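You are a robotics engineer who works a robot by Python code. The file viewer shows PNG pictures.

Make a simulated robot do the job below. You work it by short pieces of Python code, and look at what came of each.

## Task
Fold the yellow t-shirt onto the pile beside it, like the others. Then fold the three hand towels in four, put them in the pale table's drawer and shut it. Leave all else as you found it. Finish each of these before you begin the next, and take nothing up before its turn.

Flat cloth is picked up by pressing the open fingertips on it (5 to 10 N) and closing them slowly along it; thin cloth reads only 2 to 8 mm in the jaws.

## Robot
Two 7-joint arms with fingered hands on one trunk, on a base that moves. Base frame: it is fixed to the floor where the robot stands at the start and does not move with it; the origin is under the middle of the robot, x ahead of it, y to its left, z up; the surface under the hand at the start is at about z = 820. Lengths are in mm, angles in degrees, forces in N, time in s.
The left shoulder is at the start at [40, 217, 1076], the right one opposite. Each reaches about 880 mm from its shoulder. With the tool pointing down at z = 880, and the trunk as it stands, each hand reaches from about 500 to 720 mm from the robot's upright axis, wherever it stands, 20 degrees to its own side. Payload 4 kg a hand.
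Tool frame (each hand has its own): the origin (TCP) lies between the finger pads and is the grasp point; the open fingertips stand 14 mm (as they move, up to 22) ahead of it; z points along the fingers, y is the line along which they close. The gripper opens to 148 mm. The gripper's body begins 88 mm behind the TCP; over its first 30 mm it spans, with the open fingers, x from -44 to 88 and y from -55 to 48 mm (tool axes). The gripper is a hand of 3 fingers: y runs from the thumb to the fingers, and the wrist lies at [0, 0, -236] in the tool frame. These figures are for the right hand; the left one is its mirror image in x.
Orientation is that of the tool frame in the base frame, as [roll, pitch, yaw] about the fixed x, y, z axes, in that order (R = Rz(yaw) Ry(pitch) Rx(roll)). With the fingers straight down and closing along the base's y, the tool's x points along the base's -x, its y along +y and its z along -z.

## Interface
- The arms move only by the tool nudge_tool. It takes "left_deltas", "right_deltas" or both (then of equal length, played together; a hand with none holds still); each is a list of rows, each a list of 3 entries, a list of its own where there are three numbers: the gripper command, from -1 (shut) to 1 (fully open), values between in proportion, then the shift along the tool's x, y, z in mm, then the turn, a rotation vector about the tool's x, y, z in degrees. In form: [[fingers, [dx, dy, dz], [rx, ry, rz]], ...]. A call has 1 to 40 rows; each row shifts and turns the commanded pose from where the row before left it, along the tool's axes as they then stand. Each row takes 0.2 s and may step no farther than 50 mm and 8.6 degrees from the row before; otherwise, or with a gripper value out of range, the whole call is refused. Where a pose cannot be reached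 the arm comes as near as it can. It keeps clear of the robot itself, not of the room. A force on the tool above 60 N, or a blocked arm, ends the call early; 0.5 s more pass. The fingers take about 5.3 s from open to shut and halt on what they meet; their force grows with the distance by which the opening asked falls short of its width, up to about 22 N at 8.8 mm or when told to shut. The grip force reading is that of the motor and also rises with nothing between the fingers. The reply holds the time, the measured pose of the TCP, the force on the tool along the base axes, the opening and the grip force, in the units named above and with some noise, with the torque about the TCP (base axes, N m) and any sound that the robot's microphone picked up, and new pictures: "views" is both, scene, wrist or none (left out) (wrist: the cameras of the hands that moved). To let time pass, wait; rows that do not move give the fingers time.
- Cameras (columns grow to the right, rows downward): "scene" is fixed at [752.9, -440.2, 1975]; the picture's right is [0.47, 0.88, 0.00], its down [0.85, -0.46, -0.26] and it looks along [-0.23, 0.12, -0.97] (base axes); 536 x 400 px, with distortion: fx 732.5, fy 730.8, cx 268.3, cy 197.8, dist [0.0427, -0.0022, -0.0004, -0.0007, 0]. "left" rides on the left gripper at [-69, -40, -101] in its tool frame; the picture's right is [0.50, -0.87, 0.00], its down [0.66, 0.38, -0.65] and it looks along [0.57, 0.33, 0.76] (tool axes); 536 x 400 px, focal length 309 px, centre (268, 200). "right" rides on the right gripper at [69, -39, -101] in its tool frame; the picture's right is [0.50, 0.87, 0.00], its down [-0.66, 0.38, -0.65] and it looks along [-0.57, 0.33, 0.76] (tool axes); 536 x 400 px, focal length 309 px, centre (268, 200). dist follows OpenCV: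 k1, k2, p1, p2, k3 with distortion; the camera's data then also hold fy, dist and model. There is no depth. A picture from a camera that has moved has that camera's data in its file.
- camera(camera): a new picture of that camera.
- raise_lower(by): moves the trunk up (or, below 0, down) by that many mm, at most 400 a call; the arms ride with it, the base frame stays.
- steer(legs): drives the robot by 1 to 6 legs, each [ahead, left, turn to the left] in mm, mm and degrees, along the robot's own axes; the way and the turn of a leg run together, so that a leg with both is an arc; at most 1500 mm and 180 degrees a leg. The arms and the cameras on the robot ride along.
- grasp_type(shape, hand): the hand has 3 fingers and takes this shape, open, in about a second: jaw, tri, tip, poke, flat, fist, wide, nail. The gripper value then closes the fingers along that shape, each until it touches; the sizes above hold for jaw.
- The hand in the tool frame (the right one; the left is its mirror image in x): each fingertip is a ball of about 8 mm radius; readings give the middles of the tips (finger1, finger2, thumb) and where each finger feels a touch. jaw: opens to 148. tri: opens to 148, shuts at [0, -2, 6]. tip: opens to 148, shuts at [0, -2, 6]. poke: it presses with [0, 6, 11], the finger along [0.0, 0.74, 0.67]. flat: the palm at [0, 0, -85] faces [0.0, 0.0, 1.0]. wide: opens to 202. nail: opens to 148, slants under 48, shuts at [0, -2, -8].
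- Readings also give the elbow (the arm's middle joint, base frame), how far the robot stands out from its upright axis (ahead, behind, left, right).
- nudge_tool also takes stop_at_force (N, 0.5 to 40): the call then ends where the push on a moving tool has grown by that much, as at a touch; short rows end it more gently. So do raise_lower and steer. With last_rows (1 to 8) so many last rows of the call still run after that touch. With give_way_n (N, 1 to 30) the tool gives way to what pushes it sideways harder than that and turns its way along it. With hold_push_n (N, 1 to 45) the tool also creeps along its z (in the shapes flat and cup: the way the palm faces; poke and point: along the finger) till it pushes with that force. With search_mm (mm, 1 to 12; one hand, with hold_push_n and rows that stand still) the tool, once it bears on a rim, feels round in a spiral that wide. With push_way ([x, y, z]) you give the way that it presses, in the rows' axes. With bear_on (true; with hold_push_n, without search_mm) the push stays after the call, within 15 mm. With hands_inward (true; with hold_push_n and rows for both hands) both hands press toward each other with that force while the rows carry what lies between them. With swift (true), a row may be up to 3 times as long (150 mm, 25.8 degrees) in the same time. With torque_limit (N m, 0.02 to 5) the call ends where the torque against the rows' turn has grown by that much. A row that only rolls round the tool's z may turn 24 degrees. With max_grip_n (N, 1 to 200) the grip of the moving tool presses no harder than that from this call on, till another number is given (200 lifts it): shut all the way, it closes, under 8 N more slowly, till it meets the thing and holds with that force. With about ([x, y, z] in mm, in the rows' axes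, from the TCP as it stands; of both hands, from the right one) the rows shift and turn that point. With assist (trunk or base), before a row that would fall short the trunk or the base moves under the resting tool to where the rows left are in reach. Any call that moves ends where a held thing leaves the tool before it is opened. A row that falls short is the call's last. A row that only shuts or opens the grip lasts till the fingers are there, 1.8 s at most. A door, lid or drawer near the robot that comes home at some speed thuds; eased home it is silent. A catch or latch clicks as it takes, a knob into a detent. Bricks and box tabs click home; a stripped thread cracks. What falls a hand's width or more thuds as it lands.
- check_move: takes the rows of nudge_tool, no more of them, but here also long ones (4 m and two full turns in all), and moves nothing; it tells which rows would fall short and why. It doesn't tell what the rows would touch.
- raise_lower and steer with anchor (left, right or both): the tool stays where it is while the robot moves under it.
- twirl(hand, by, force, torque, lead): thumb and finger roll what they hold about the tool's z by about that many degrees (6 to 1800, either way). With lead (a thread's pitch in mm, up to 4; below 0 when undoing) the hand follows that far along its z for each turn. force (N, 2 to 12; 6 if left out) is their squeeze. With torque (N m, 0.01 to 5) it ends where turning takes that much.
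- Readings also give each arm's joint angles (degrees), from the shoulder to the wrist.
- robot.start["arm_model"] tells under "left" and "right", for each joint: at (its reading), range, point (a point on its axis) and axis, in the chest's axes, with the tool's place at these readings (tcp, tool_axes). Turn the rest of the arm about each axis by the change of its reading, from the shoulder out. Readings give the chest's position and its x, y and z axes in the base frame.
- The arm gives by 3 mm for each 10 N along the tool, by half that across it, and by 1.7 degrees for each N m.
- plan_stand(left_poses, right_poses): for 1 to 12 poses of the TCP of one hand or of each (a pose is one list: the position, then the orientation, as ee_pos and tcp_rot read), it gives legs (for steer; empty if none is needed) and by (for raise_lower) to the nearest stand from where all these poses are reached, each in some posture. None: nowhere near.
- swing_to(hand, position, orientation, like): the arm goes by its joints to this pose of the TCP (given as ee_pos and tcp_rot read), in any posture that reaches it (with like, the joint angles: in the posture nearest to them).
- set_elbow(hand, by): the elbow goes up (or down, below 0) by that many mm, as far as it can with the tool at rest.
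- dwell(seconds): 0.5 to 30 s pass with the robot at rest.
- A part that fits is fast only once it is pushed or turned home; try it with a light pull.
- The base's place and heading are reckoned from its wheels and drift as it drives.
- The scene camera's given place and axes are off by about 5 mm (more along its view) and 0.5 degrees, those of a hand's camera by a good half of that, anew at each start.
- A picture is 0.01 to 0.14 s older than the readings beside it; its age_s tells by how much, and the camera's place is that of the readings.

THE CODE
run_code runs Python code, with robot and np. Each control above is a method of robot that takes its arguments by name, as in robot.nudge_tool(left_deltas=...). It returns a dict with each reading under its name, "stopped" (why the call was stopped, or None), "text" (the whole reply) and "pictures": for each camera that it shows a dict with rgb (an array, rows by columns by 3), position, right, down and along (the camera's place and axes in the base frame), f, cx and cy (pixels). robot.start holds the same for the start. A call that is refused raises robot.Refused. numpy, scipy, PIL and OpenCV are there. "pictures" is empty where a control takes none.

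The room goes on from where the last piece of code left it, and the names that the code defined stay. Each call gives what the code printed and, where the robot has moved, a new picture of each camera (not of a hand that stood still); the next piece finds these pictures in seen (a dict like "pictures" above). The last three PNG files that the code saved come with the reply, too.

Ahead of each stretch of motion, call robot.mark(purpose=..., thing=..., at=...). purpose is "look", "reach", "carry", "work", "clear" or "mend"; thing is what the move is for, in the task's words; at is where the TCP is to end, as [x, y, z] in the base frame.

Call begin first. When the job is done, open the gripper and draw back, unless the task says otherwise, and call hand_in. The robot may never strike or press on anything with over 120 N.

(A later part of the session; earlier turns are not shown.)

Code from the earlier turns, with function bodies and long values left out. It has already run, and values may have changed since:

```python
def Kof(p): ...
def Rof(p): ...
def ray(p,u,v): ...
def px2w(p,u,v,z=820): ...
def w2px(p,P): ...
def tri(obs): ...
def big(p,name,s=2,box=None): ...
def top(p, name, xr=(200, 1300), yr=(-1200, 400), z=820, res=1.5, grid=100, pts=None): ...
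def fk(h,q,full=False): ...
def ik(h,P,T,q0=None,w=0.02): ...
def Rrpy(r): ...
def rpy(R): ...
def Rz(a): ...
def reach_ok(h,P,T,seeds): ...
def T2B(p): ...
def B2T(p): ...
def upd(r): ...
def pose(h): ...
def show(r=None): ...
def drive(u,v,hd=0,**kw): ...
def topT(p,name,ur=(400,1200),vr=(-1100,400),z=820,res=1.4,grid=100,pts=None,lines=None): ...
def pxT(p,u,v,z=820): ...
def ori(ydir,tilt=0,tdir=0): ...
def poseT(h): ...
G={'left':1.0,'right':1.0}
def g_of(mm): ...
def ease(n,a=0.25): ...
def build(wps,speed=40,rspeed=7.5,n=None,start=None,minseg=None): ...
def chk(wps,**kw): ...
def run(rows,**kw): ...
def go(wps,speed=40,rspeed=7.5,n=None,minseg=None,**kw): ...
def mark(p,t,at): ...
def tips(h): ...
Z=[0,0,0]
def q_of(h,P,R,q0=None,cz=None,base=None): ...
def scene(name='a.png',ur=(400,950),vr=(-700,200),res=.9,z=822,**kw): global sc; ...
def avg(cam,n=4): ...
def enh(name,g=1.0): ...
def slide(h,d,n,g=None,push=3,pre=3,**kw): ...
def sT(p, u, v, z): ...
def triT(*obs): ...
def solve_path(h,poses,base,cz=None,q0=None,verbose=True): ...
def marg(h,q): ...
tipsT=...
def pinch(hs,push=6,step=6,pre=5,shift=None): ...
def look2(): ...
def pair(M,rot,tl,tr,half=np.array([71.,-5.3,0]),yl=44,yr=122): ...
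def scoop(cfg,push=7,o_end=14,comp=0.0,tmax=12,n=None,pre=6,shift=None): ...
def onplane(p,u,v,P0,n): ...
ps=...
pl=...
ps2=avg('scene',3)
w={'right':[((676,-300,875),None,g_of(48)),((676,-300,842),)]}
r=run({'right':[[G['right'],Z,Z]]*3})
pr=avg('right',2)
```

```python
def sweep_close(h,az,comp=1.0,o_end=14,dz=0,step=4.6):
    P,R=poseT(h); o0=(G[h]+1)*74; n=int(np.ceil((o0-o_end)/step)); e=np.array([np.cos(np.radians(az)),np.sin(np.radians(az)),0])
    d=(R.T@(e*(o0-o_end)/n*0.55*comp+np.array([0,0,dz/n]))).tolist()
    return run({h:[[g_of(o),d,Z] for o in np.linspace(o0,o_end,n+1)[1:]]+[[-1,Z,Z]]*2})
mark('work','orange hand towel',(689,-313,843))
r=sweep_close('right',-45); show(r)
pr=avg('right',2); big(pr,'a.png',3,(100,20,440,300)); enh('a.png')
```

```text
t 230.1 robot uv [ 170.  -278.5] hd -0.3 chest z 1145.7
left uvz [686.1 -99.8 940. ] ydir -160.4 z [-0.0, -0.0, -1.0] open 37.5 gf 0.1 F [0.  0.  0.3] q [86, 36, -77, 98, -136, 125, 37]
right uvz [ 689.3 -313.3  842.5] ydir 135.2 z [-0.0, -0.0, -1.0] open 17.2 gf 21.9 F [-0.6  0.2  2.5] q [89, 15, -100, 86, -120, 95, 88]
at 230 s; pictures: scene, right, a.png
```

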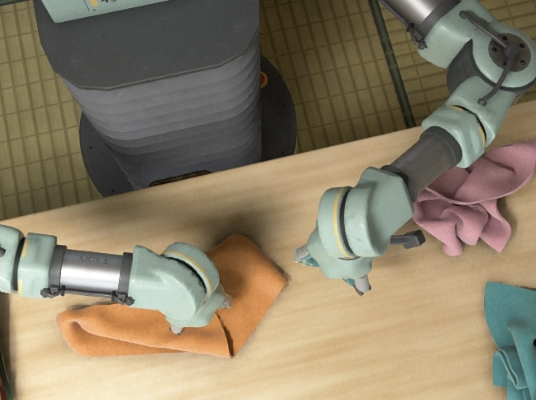

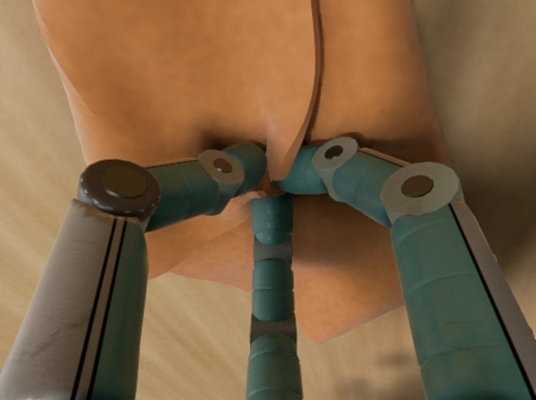

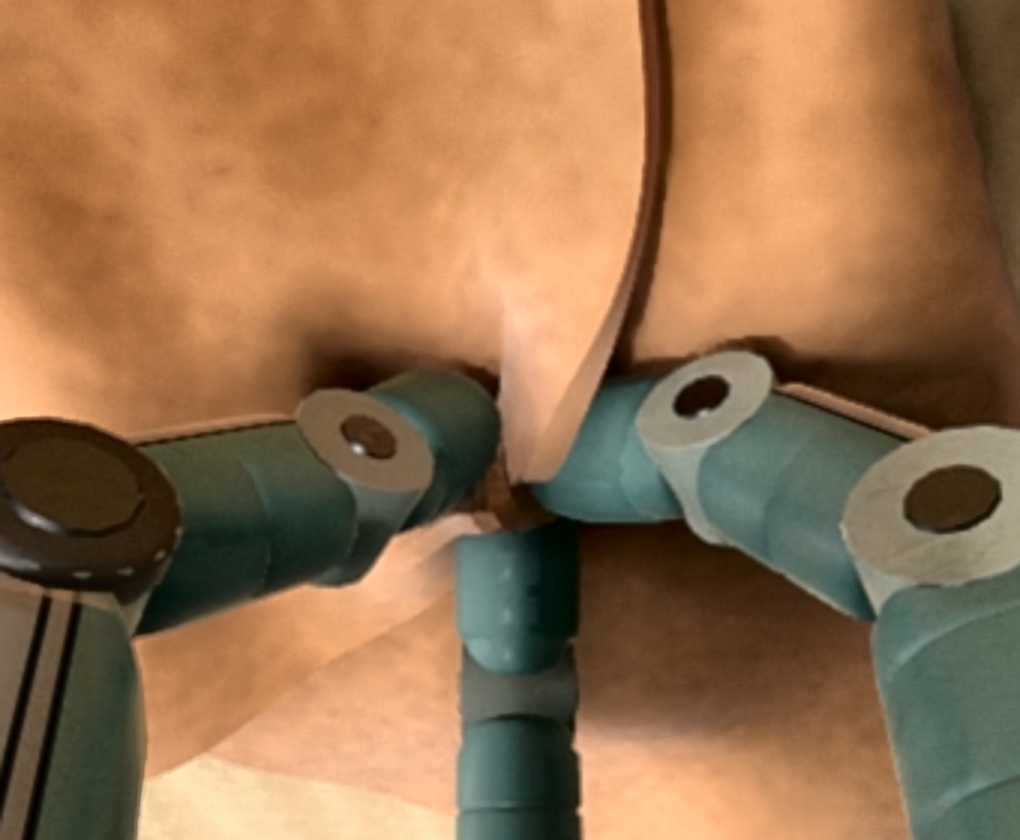

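```python
mark('reach','orange hand towel',(686,-191,846))
w={'right':[((692,-316,868),),((745,-368,905),ori(160))],
   'left':[((686,-130,925),None,g_of(48)),((686,-190,872),ori(200))]}
if chk(w,speed=18,rspeed=6):
    r=go(w,speed=18,rspeed=6); show(r)
    pl=avg('left',2); topT(pl,'a.png',ur=(620,760),vr=(-260,-120),res=.2,z=830,grid=20,pts=tipsT('left'))
```

```text
8 rows: every row is in reach
t 232.8 robot uv [ 170.  -278.5] hd -0.3 chest z 1146.2
left uvz [ 686.  -191.   872.1] ydir -159.9 z [0.0, -0.0, -1.0] open 47.1 gf 0.1 F [-0.4 -0.3 -0.2] q [77, 24, -77, 94, -143, 121, 47]
right uvz [ 744.6 -368.2  904.5] ydir 160.0 z [0.0, 0.0, -1.0] open 17.2 gf 21.8 F [-0.6  0.   0.6] q [97, 18, -103, 77, -111, 97, 48]
at 233 s; pictures: scene, right, left, a.png
```

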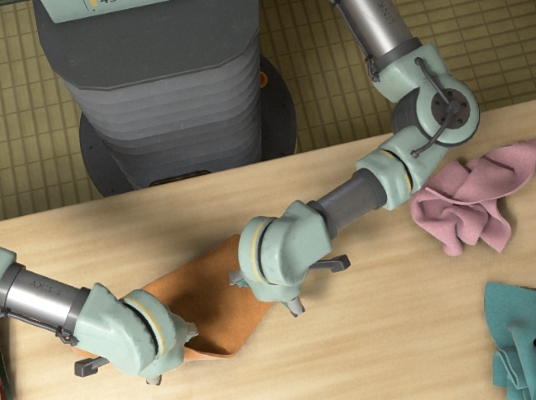

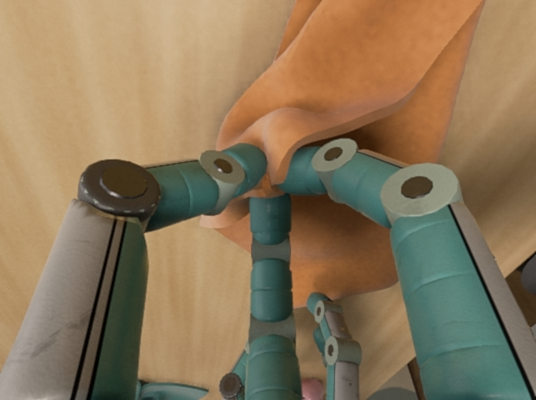

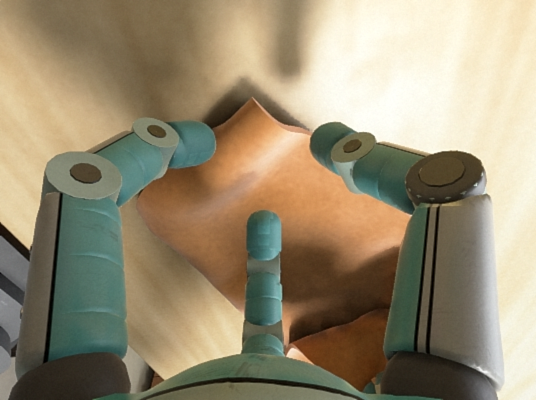

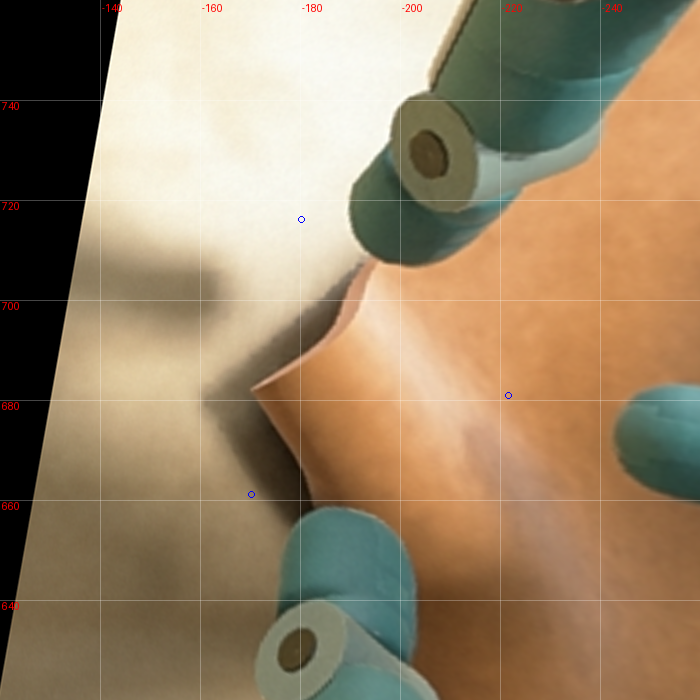

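```python
r=go({'left':[((682,-188,844),ori(200,3,260))]},speed=14)
mark('work','orange hand towel',(680,-197,835))
r=scoop({'left':(200,3,260)},push=5,comp=0.7,pre=5,tmax=8); show(r)
big(avg('left',2),'a.png',3,(100,20,440,300))
```

```text
t 237.5 robot uv [ 170.  -278.5] hd -0.3 chest z 1146.3
left uvz [ 681.  -198.8  832.7] ydir -160.4 z [-0.02, -0.1, -0.99] open 20.0 gf 21.6 F [0.9 1.9 4.8] q [70, 25, -74, 94, -142, 114, 47]
right uvz [ 744.3 -367.8  904.5] ydir 160.1 z [0.0, 0.0, -1.0] open 17.2 gf 21.3 F [0.  0.7 0.6] q [97, 18, -103, 77, -111, 97, 48]
at 238 s; pictures: scene, left, a.png
```

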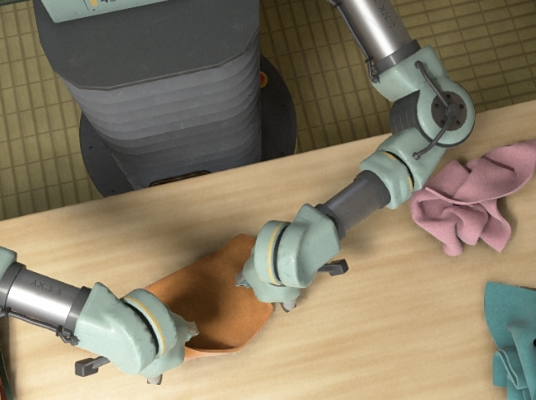

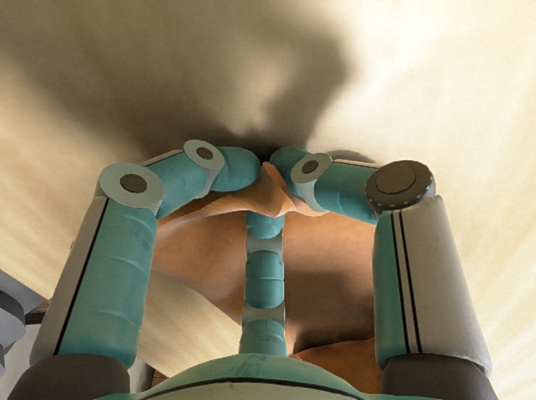

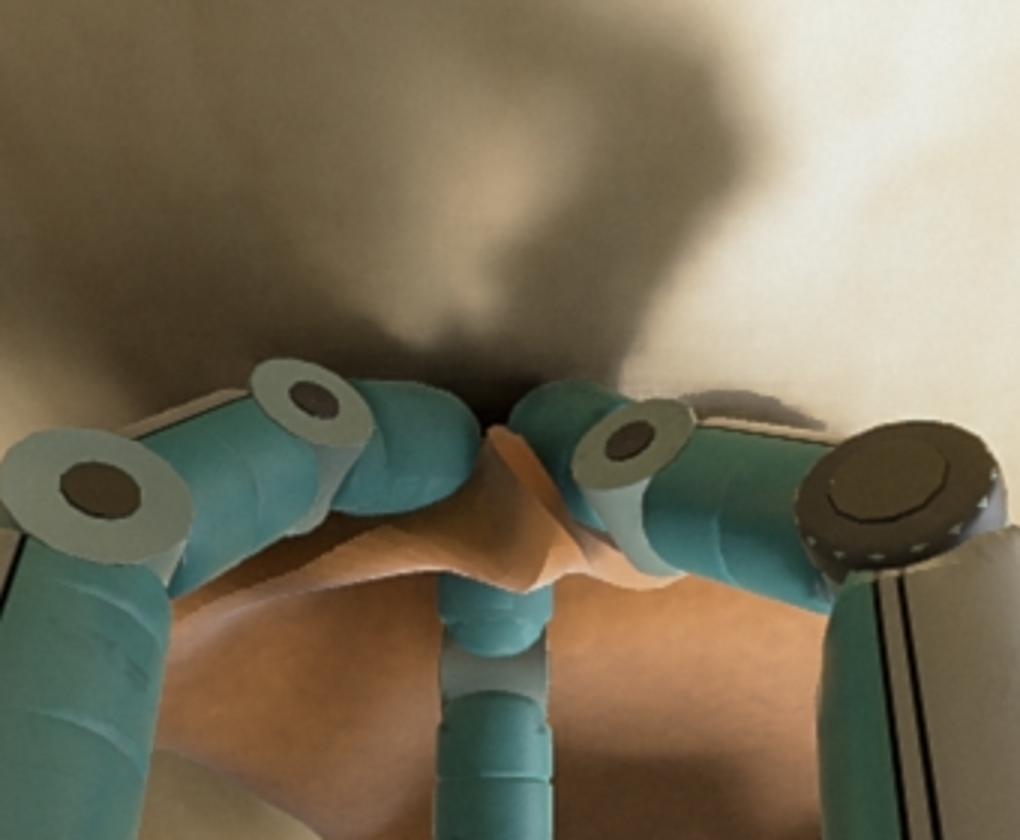

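```python
mark('work','orange hand towel',(620,-390,1180))
w={'left':[((684,-196,880),ori(195)),((680,-180,1020),ori(178)),((620,-165,1180),ori(162))],
   'right':[((740,-372,925),ori(168)),((700,-395,1030),ori(200)),((620,-390,1180),ori(222))]}
if chk(w,speed=24,rspeed=6):
    r=go(w,speed=24,rspeed=6); show(r)
```

```text
18 rows: every row is in reach
t 242.2 robot uv [ 170.  -278.5] hd -0.3 chest z 1146.8
left uvz [ 619.  -164.9 1178. ] ydir 162.0 z [-0.0, -0.0, -1.0] open 18.9 gf 21.8 F [ 0.6 -0.2 -0.6] q [118, 27, -81, 92, -117, 140, 0]
right uvz [ 619.2 -389.9 1179.5] ydir -138.3 z [0.0, 0.0, -1.0] open 17.0 gf 22.2 F [-1.   0.6  0. ] q [130, 25, -100, 91, -94, 119, -18]
at 242 s; pictures: scene, right, left
```

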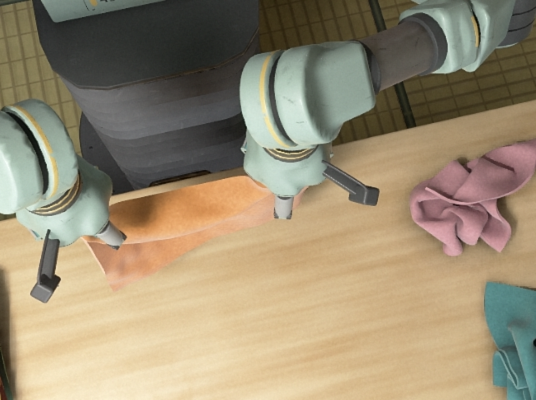

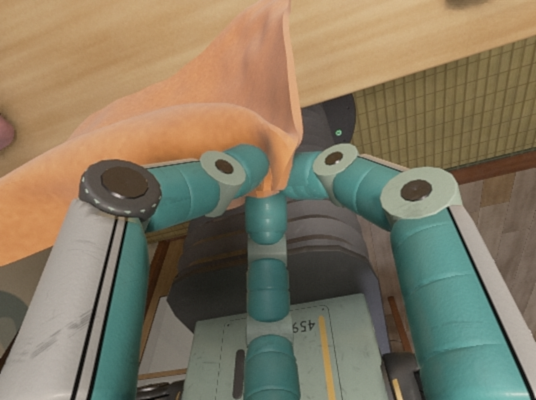

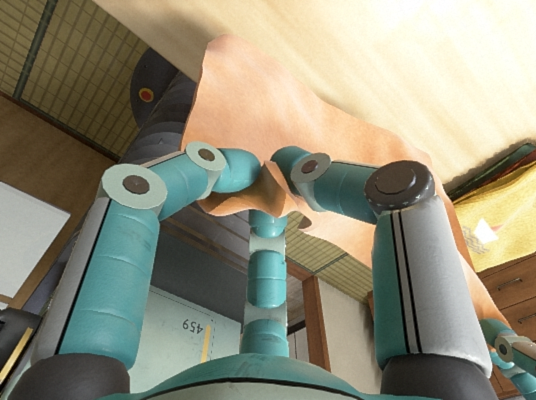

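```python
pr=avg('right',1); pl=avg('left',1); ps=avg('scene',1)
big(pr,'a.png',2); big(pl,'b.png',2); big(ps,'c.png',3.5,(30,130,350,320))
```

```text
at 244 s; pictures: a.png, b.png, c.png
```

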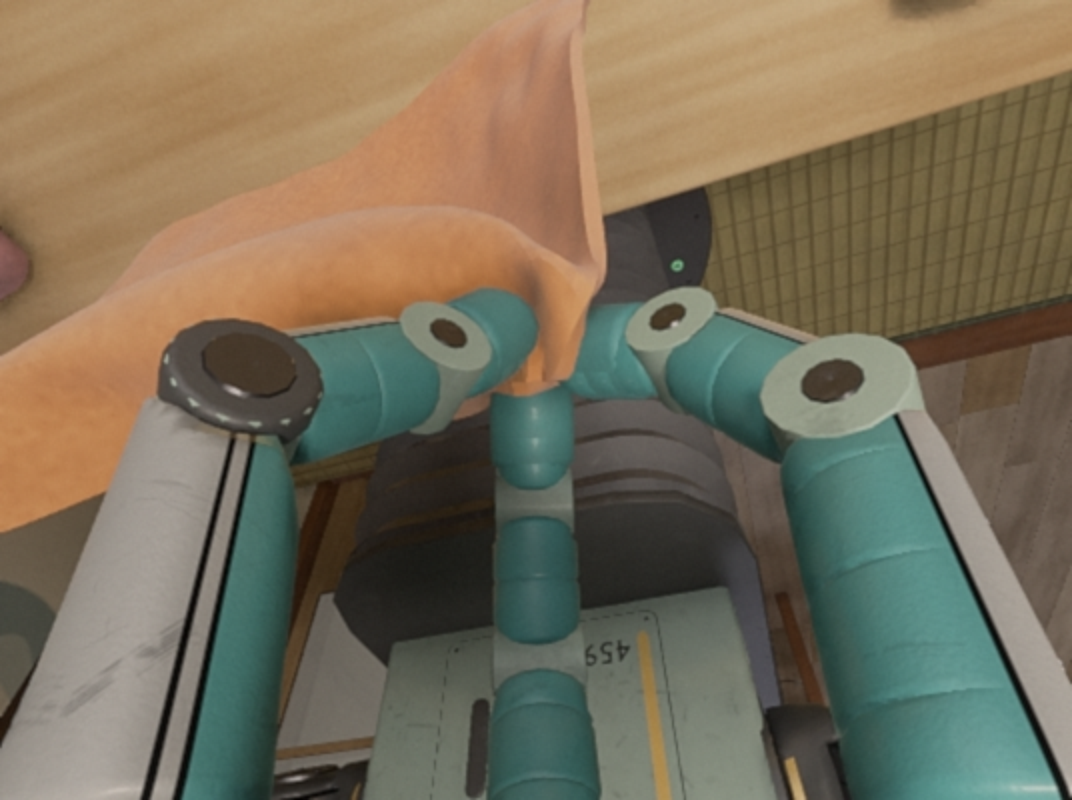

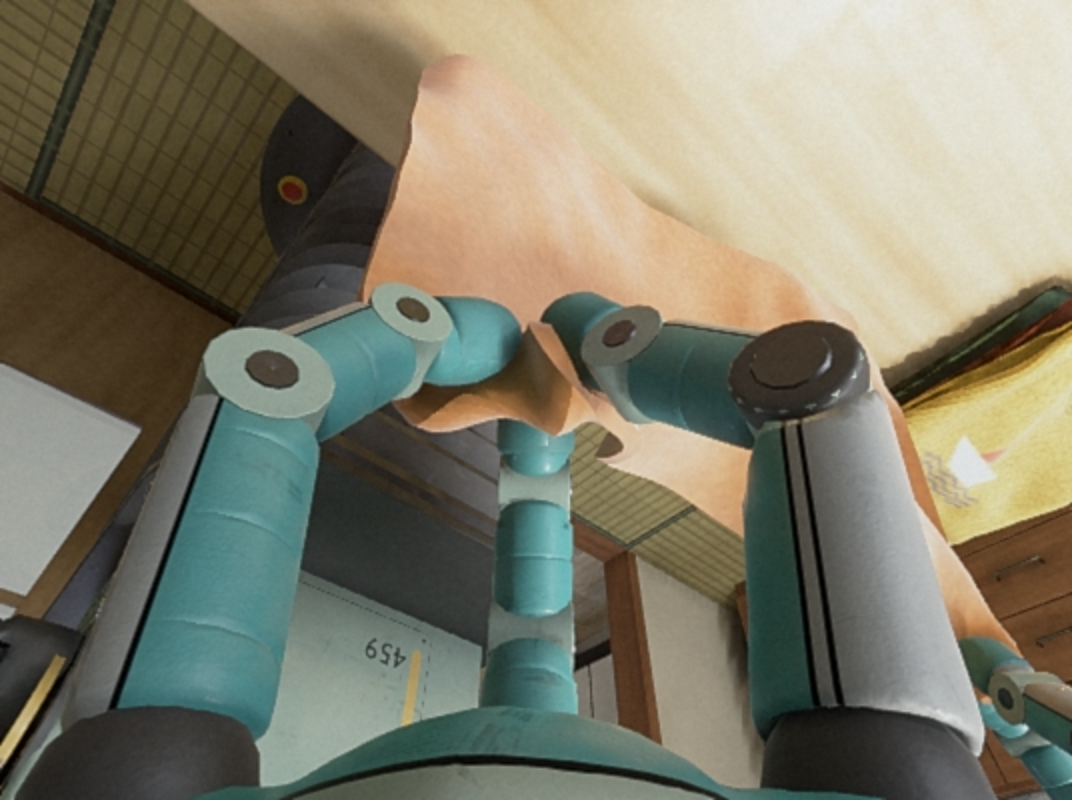

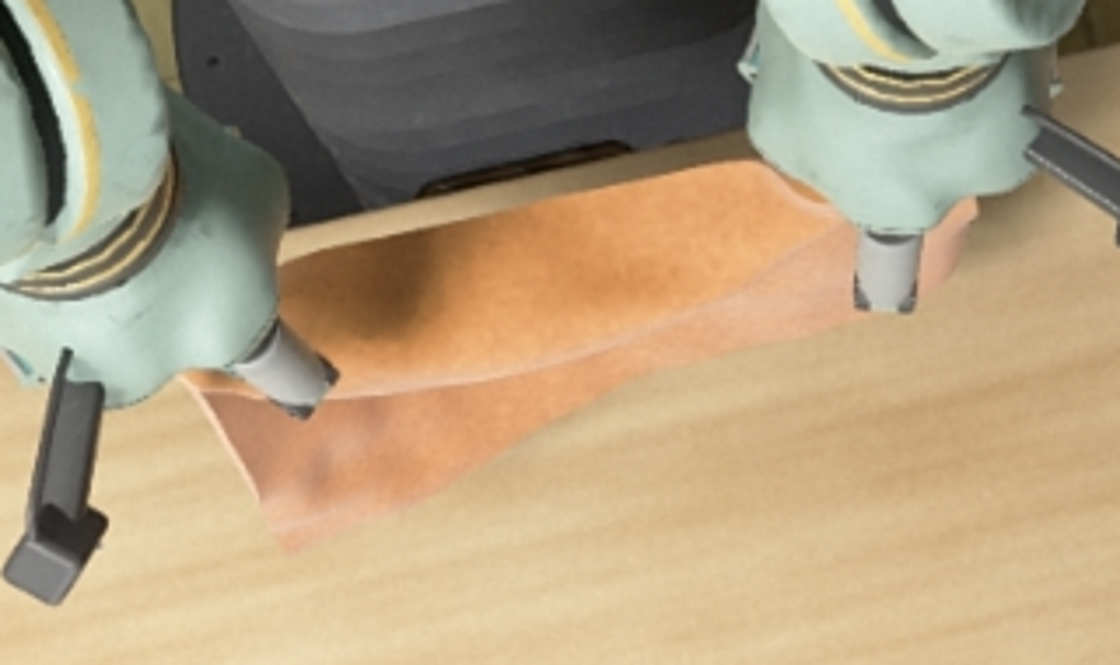

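```python
print('B',triT((ps,30+975/3.5,130+212/3.5),(pl,420/2,86/2)))
print('A',triT((ps,30+287/3.5,130+552/3.5),(pr,584/2,-4)), triT((ps,30+287/3.5,130+552/3.5),(pl,850/2,325/2)))
for z in (850,880,910): print(z,pxT(ps,30+975/3.5,130+212/3.5,z),pxT(ps,30+287/3.5,130+552/3.5,z),pxT(ps,30+640/3.5,130+378/3.5,z), pxT(pl,320,98,z))
```

```text
B (array([ 600.2, -122. , 1026.1]), np.float64(1.9))
A (array([ 640.8, -423.7,  895.5]), np.float64(1.8)) (array([ 648.8, -415.9,  944.4]), np.float64(1.6))
850 [ 553.5 -100.5  850. ] [ 634.  -432.1  850. ] [ 593.7 -265.2  850. ] [ 594.4 -288.8  850. ]
880 [ 561.2 -104.1  880. ] [ 639.5 -426.8  880. ] [ 600.2 -264.4  880. ] [ 600.3 -276.4  880. ]
910 [ 568.8 -107.6  910. ] [ 645.  -421.5  910. ] [ 606.8 -263.5  910. ] [ 606.2 -264.1  910. ]
at 244 s; pictures: none, as the robot has not moved
```

```python
mark('work','orange hand towel',(815,-535,900))
r=drive(185,-415); show(r)
def both(u,vc,z,half,Rl=None,Rr=None,du=0):
    return ((u+du,vc+half,z),Rl),((u-du,vc-half,z),Rr)
def W2w(W): return {'left':[a for a,b in W],'right':[b for a,b in W]}
W=[both(560,-422,1165,115),both(565,-422,1095,115),both(690,-422,1020,115),both(790,-422,945,115),both(825,-422,890,115)]
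w=W2w(W)
if chk(w,speed=20):
    r=go(w,speed=20); show(r); scene(res=.55,ur=(450,900),vr=(-620,-150),z=824,grid=50)
```

```text
t 246.5 robot uv [ 187.1 -418.9] hd 0.6 chest z 1146.8
left uvz [ 635.  -300.3 1178.3] ydir 162.5 z [-0.0, -0.0, -1.0] open 18.9 gf 21.9 F [ 0.6 -0.6 -0.6] q [118, 27, -81, 92, -117, 140, 0]
right uvz [ 636.  -524.5 1179.6] ydir -138.0 z [0.0, -0.0, -1.0] open 17.0 gf 22.1 F [ 0.1 -0.5  0.8] q [130, 25, -100, 91, -94, 119, -17]
30 rows: every row is in reach
t 253.4 robot uv [ 187.1 -418.8] hd 0.6 chest z 1146.7
left uvz [ 825.9 -307.5  890.1] ydir 162.5 z [-0.0, -0.0, -1.0] open 18.9 gf 22.2 F [-0.2  0.1  0.5] q [88, 13, -88, 54, -128, 109, -12]
right uvz [ 825.7 -537.5  889.5] ydir -138.0 z [0.0, 0.0, -1.0] open 17.0 gf 22.3 F [ 0.2 -0.4  0.8] q [96, 13, -109, 55, -104, 94, -30]
at 254 s; pictures: scene, right, left, a.png
```

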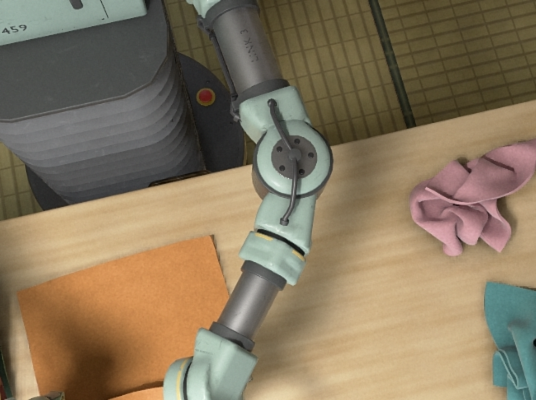

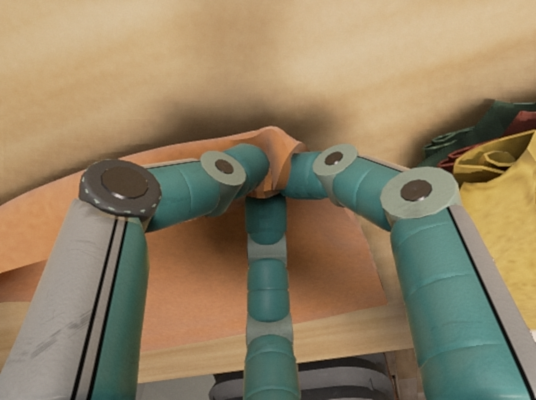

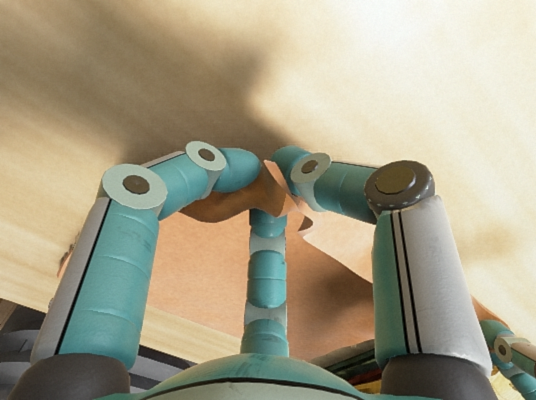

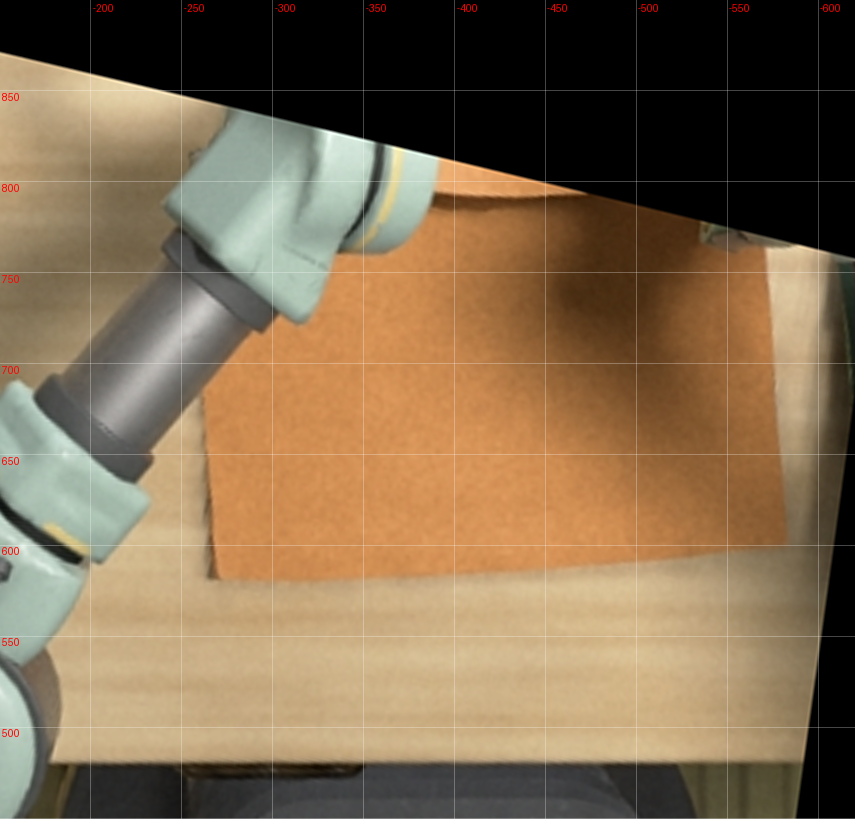

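```python
mark('work','orange hand towel',(643,-540,858))
W=[both(808,-422,918,115,du=-2),both(770,-423,935,115,du=-4),both(728,-424,936,115,du=-6),both(675,-425,908,115,du=-8),both(636,-426,862,115,du=-9)]
w=W2w(W)
if chk(w,speed=16):
    r=go(w,speed=16); show(r); scene(res=.55,ur=(450,900),vr=(-620,-150),z=824,grid=50)
```

```text
19 rows: every row is in reach
t 257.7 robot uv [ 187.1 -418.8] hd 0.6 chest z 1147.7
left uvz [ 626.8 -311.   862.1] ydir 162.5 z [-0.0, -0.0, -1.0] open 18.9 gf 22.2 F [-0.   0.1  0.4] q [79, 31, -84, 113, -137, 114, 26]
right uvz [ 644.9 -541.4  862.1] ydir -138.0 z [0.0, 0.0, -1.0] open 17.0 gf 22.4 F [-0.7  0.3  0.6] q [96, 31, -108, 110, -116, 88, 11]
at 258 s; pictures: scene, right, left, a.png
```

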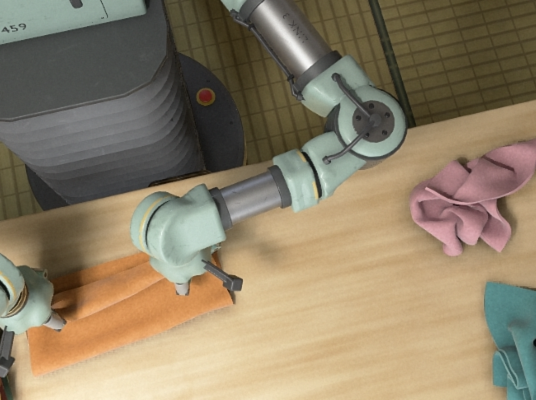

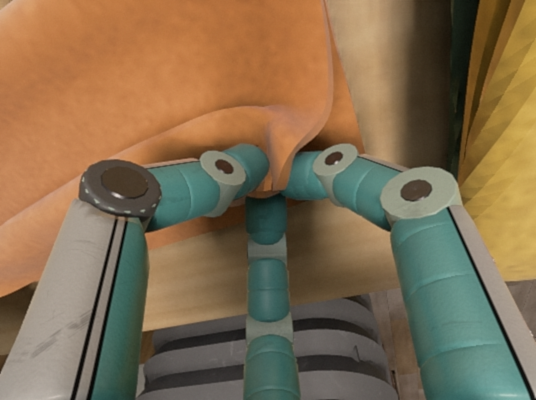

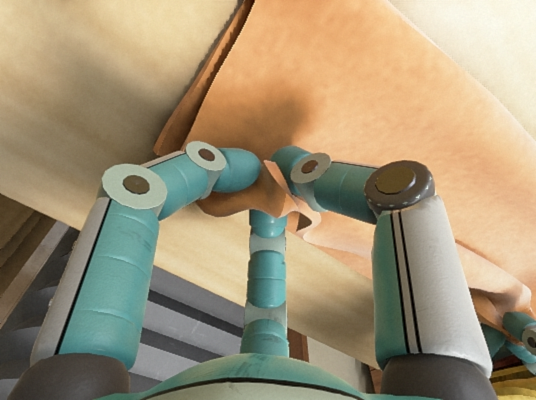

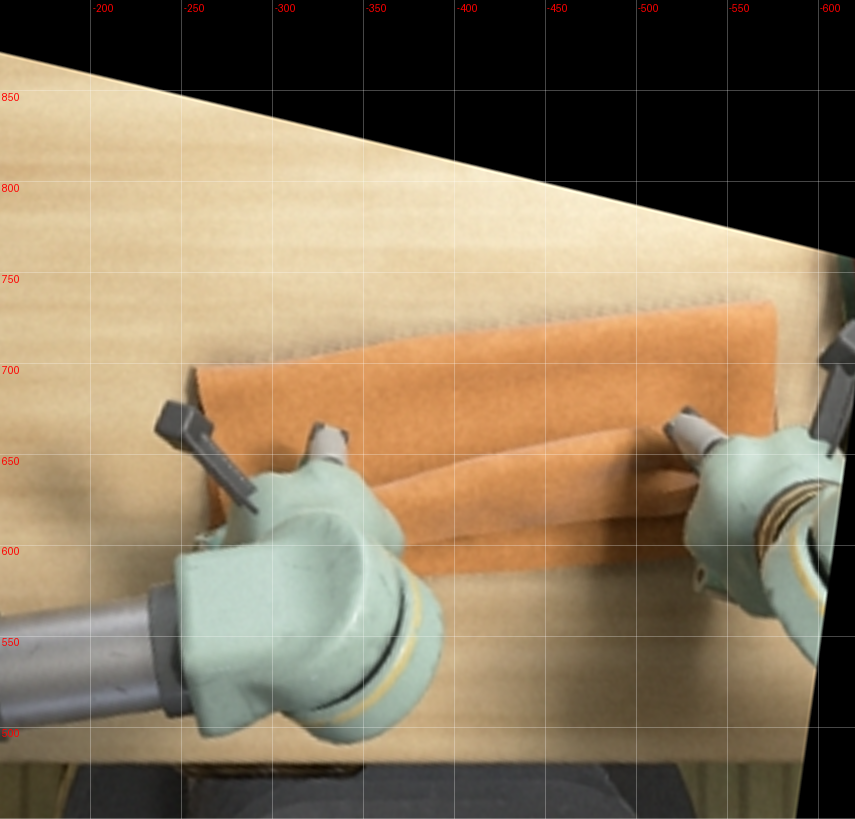

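```python
mark('mend','orange hand towel',(655,-311,872))
w={'left':[((670,-310,915),),((745,-309,935),ori(162,10,0)),((700,-309,922),ori(162,24,0)),((652,-310,876),ori(162,32,0))],
   'right':[((668,-540,903),),((725,-539,930),ori(222,8,0)),((692,-540,915),ori(222,18,0)),((655,-541,870),ori(222,24,0))]}
if chk(w,speed=18,rspeed=6):
    r=go(w,speed=18,rspeed=6); show(r); scene(res=.55,ur=(450,900),vr=(-620,-150),z=824,grid=50)
```

```text
18 rows: every row is in reach
t 262.4 robot uv [ 187.1 -418.8] hd 0.6 chest z 1146.9
left uvz [ 651.5 -310.2  875.8] ydir 159.2 z [0.53, -0.0, -0.85] open 18.4 gf 22.5 F [-0.9 -0.6 -0.9] q [92, 31, -108, 133, -164, 103, 58]
right uvz [ 654.6 -540.8  869.8] ydir -135.6 z [0.41, -0.0, -0.91] open 17.0 gf 21.9 F [ 0.9 -0.7  0.3] q [98, 32, -113, 128, -148, 90, 35]
at 262 s; pictures: scene, right, left, a.png
```

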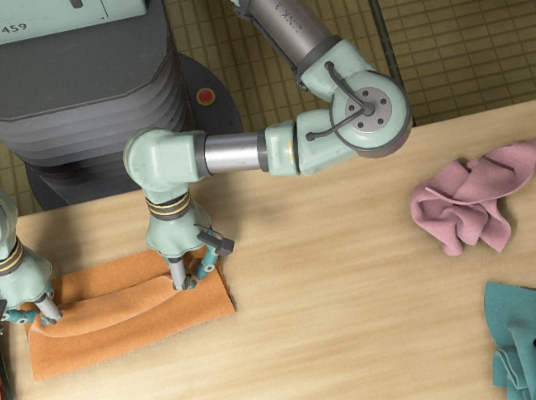

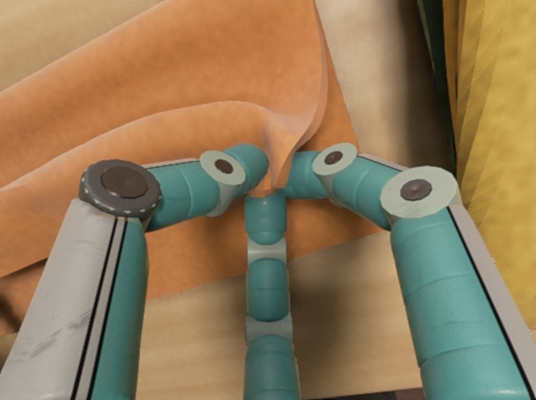

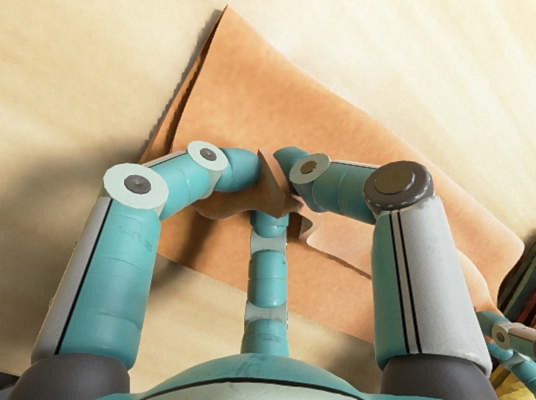

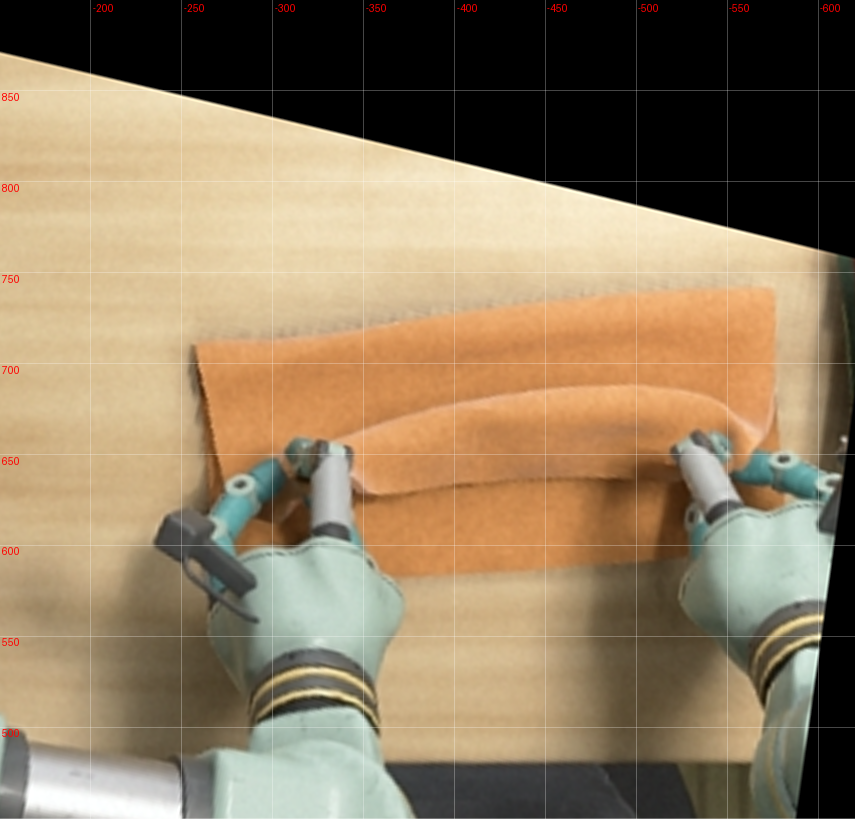

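```python
mark('work','orange hand towel',(612,-306,852))
w={'left':[((630,-308,868),ori(162,26,0),-1),((612,-305,853),ori(162,16,0),-1),((602,-293,856),ori(162,10,0),g_of(46)),((592,-282,890),ori(162)),((640,-230,960),ori(150))],
   'right':[((645,-541,863),ori(222,20,0),-1),((634,-541,852),ori(222,14,0),-1),((624,-553,856),ori(222,8,0),g_of(46)),((612,-560,892),ori(222)),((570,-520,965),ori(200))]}
ms=[1.3,1.3,5,1,1]
if chk(w,speed=24,rspeed=6,minseg=ms):
    r=go(w,speed=24,rspeed=6,minseg=ms); show(r); scene(res=.55,ur=(450,900),vr=(-620,-150),z=824,grid=50)
```

```text
17 rows: every row is in reach
t 266.3 robot uv [ 187.1 -418.8] hd 0.6 chest z 1144.9
left uvz [ 639.9 -229.9  959.6] ydir 149.8 z [0.0, 0.0, -1.0] open 47.1 gf 0.1 F [-0.  -0.3 -0.6] q [104, 42, -99, 113, -114, 105, 6]
right uvz [ 570.3 -520.4  964.2] ydir -159.8 z [0.0, -0.0, -1.0] open 46.9 gf 0.1 F [ 0.3 -0.1 -0.1] q [107, 31, -99, 125, -109, 98, 42]
at 266 s; pictures: scene, right, left, a.png
```

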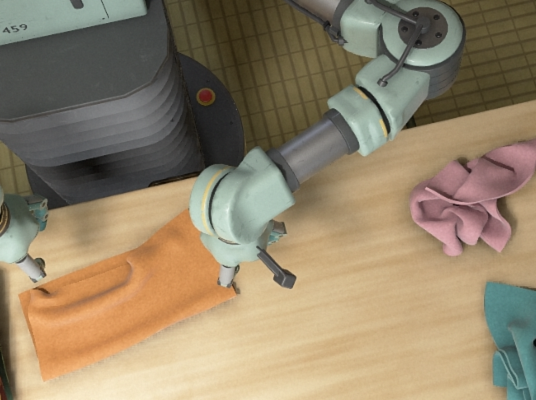

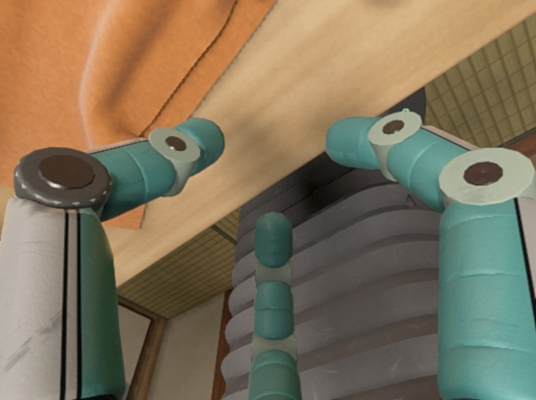

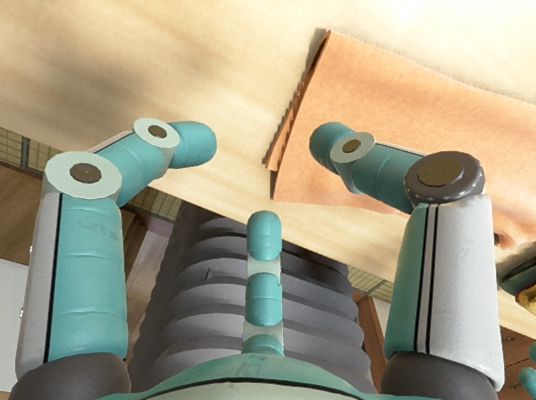

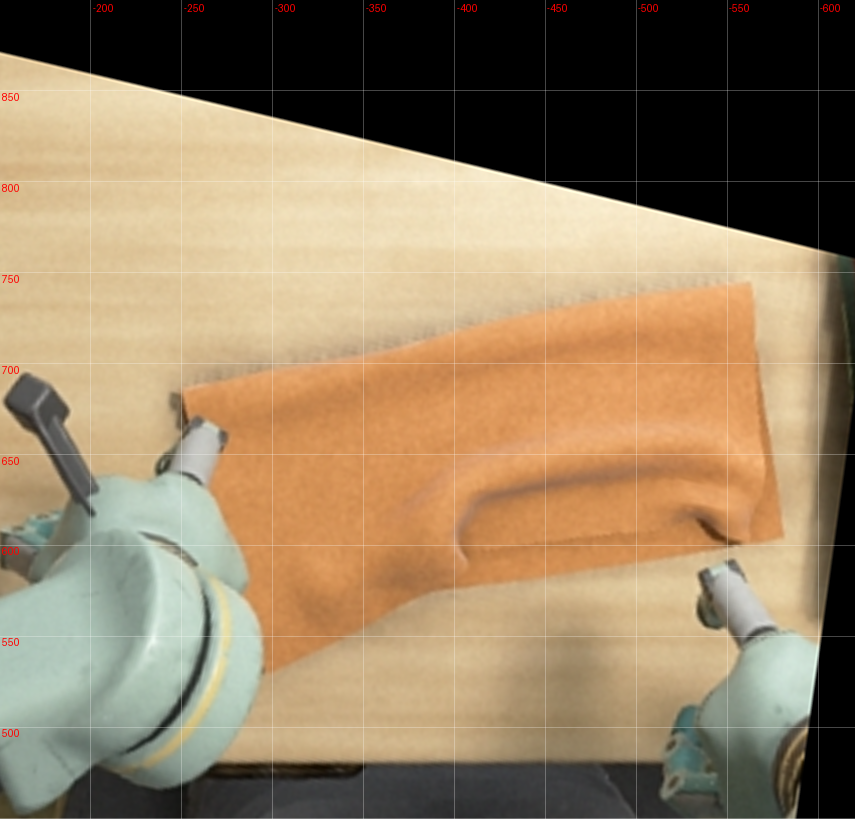

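```python
pl=avg('left',3); pr=avg('right',2); ps=avg('scene',3)
topT(pl,'a.png',ur=(470,780),vr=(-620,-190),res=.4,z=826,grid=50)
print('fold L',pxT(pl,328,29,832),'lower corner',pxT(pl,265,168,823),'upper corner',pxT(pl,274,203,824))
big(ps,'b.png',4.5,(0,200,250,400)); enh('b.png')
big(pl,'c.png',4,(240,10,536,270))
```

```text
fold L [ 686.8 -249.3  832. ] lower corner [ 563.2 -270.7  823. ] upper corner [ 530.5 -299.7  824. ]
at 266 s; pictures: a.png, b.png, c.png
```

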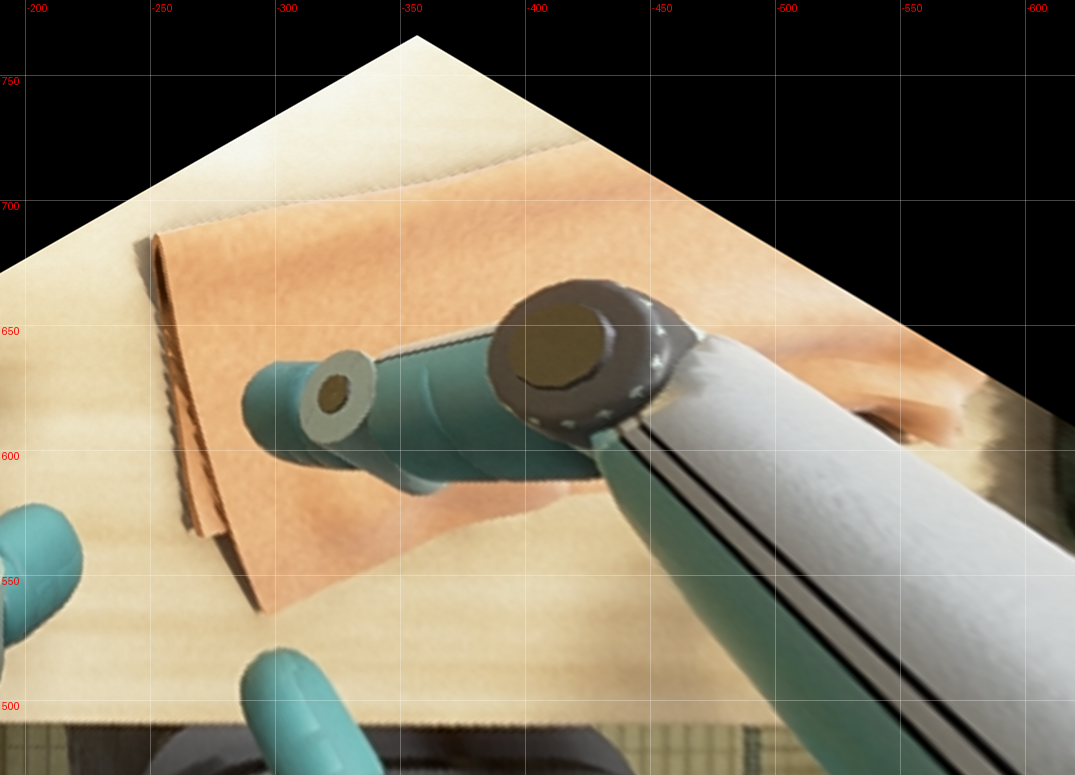

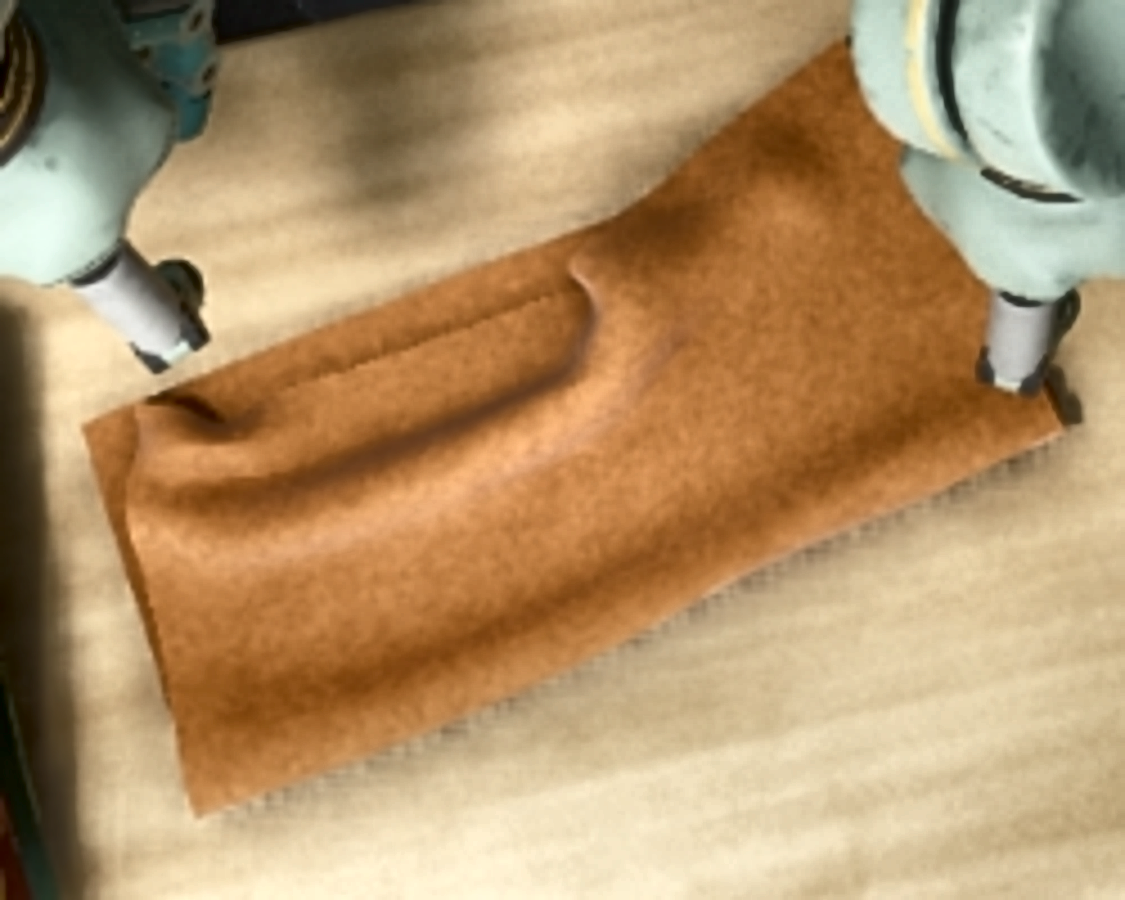

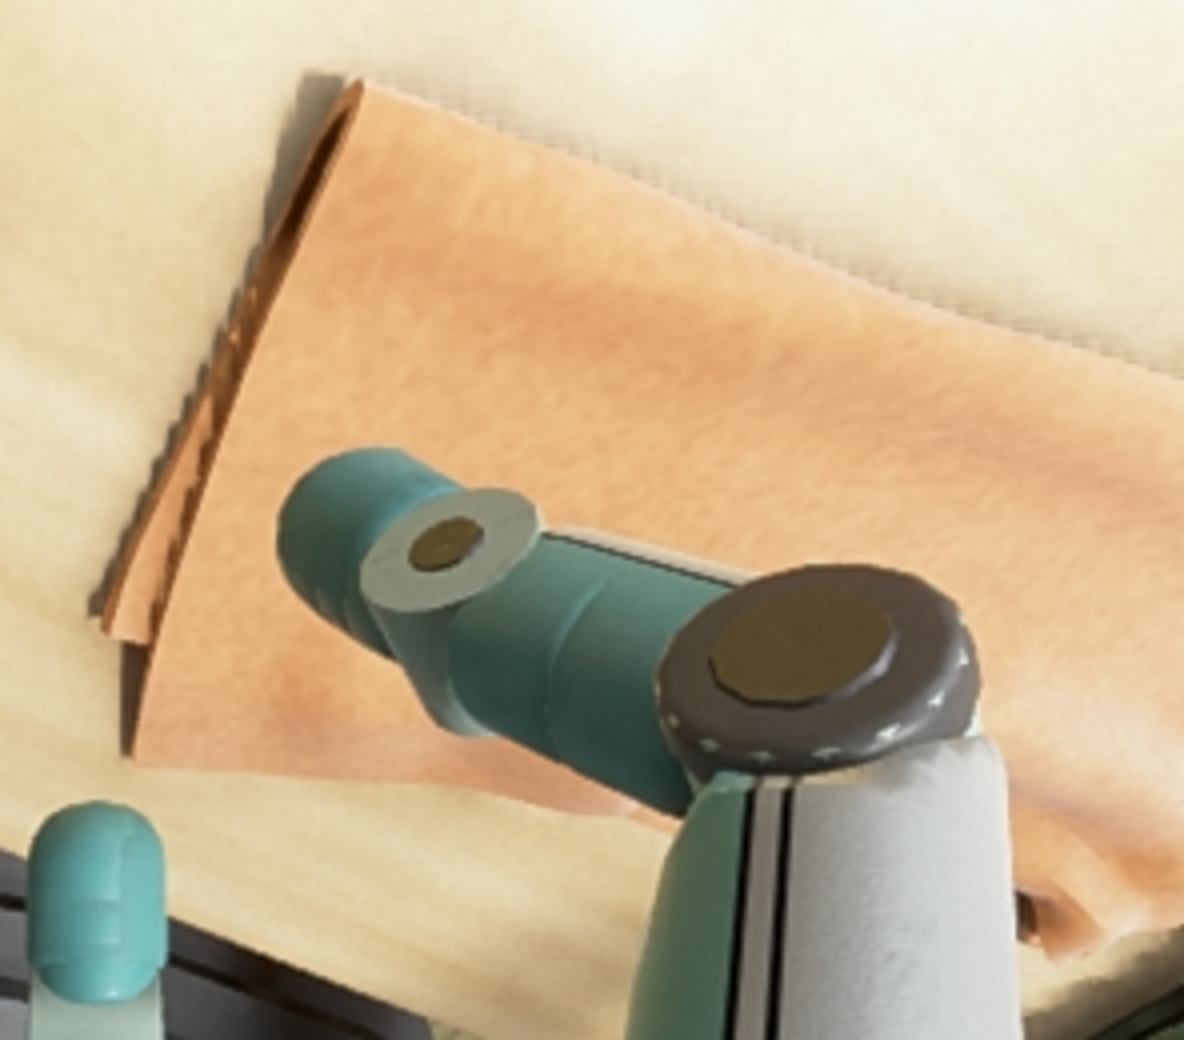

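```python
mark('mend','orange hand towel',(543,-305,842))
w={'left':[((560,-295,900),ori(156,3,-24),g_of(44)),((542,-304,846),)],
   'right':[((640,-535,905),),((655,-538,852),)]}
if chk(w,speed=22):
    r=go(w,speed=22); show(r)
    pl=avg('left',2); topT(pl,'a.png',ur=(490,630),vr=(-370,-230),res=.2,z=825,grid=20,pts=tipsT('left'))
```

```text
10 rows: every row is in reach
t 269.2 robot uv [ 187.1 -418.8] hd 0.6 chest z 1147.1
left uvz [ 542.3 -303.8  845.4] ydir 155.9 z [0.05, -0.02, -1.0] open 44.6 gf 0.0 F [ 0.2 -0.1  0.4] q [87, 34, -101, 133, -134, 98, 46]
right uvz [ 654.8 -538.1  852.3] ydir -159.8 z [-0.0, -0.0, -1.0] open 46.9 gf 0.0 F [-0.5 -0.3  0.3] q [94, 30, -107, 107, -117, 89, 31]
at 269 s; pictures: scene, right, left, a.png
```

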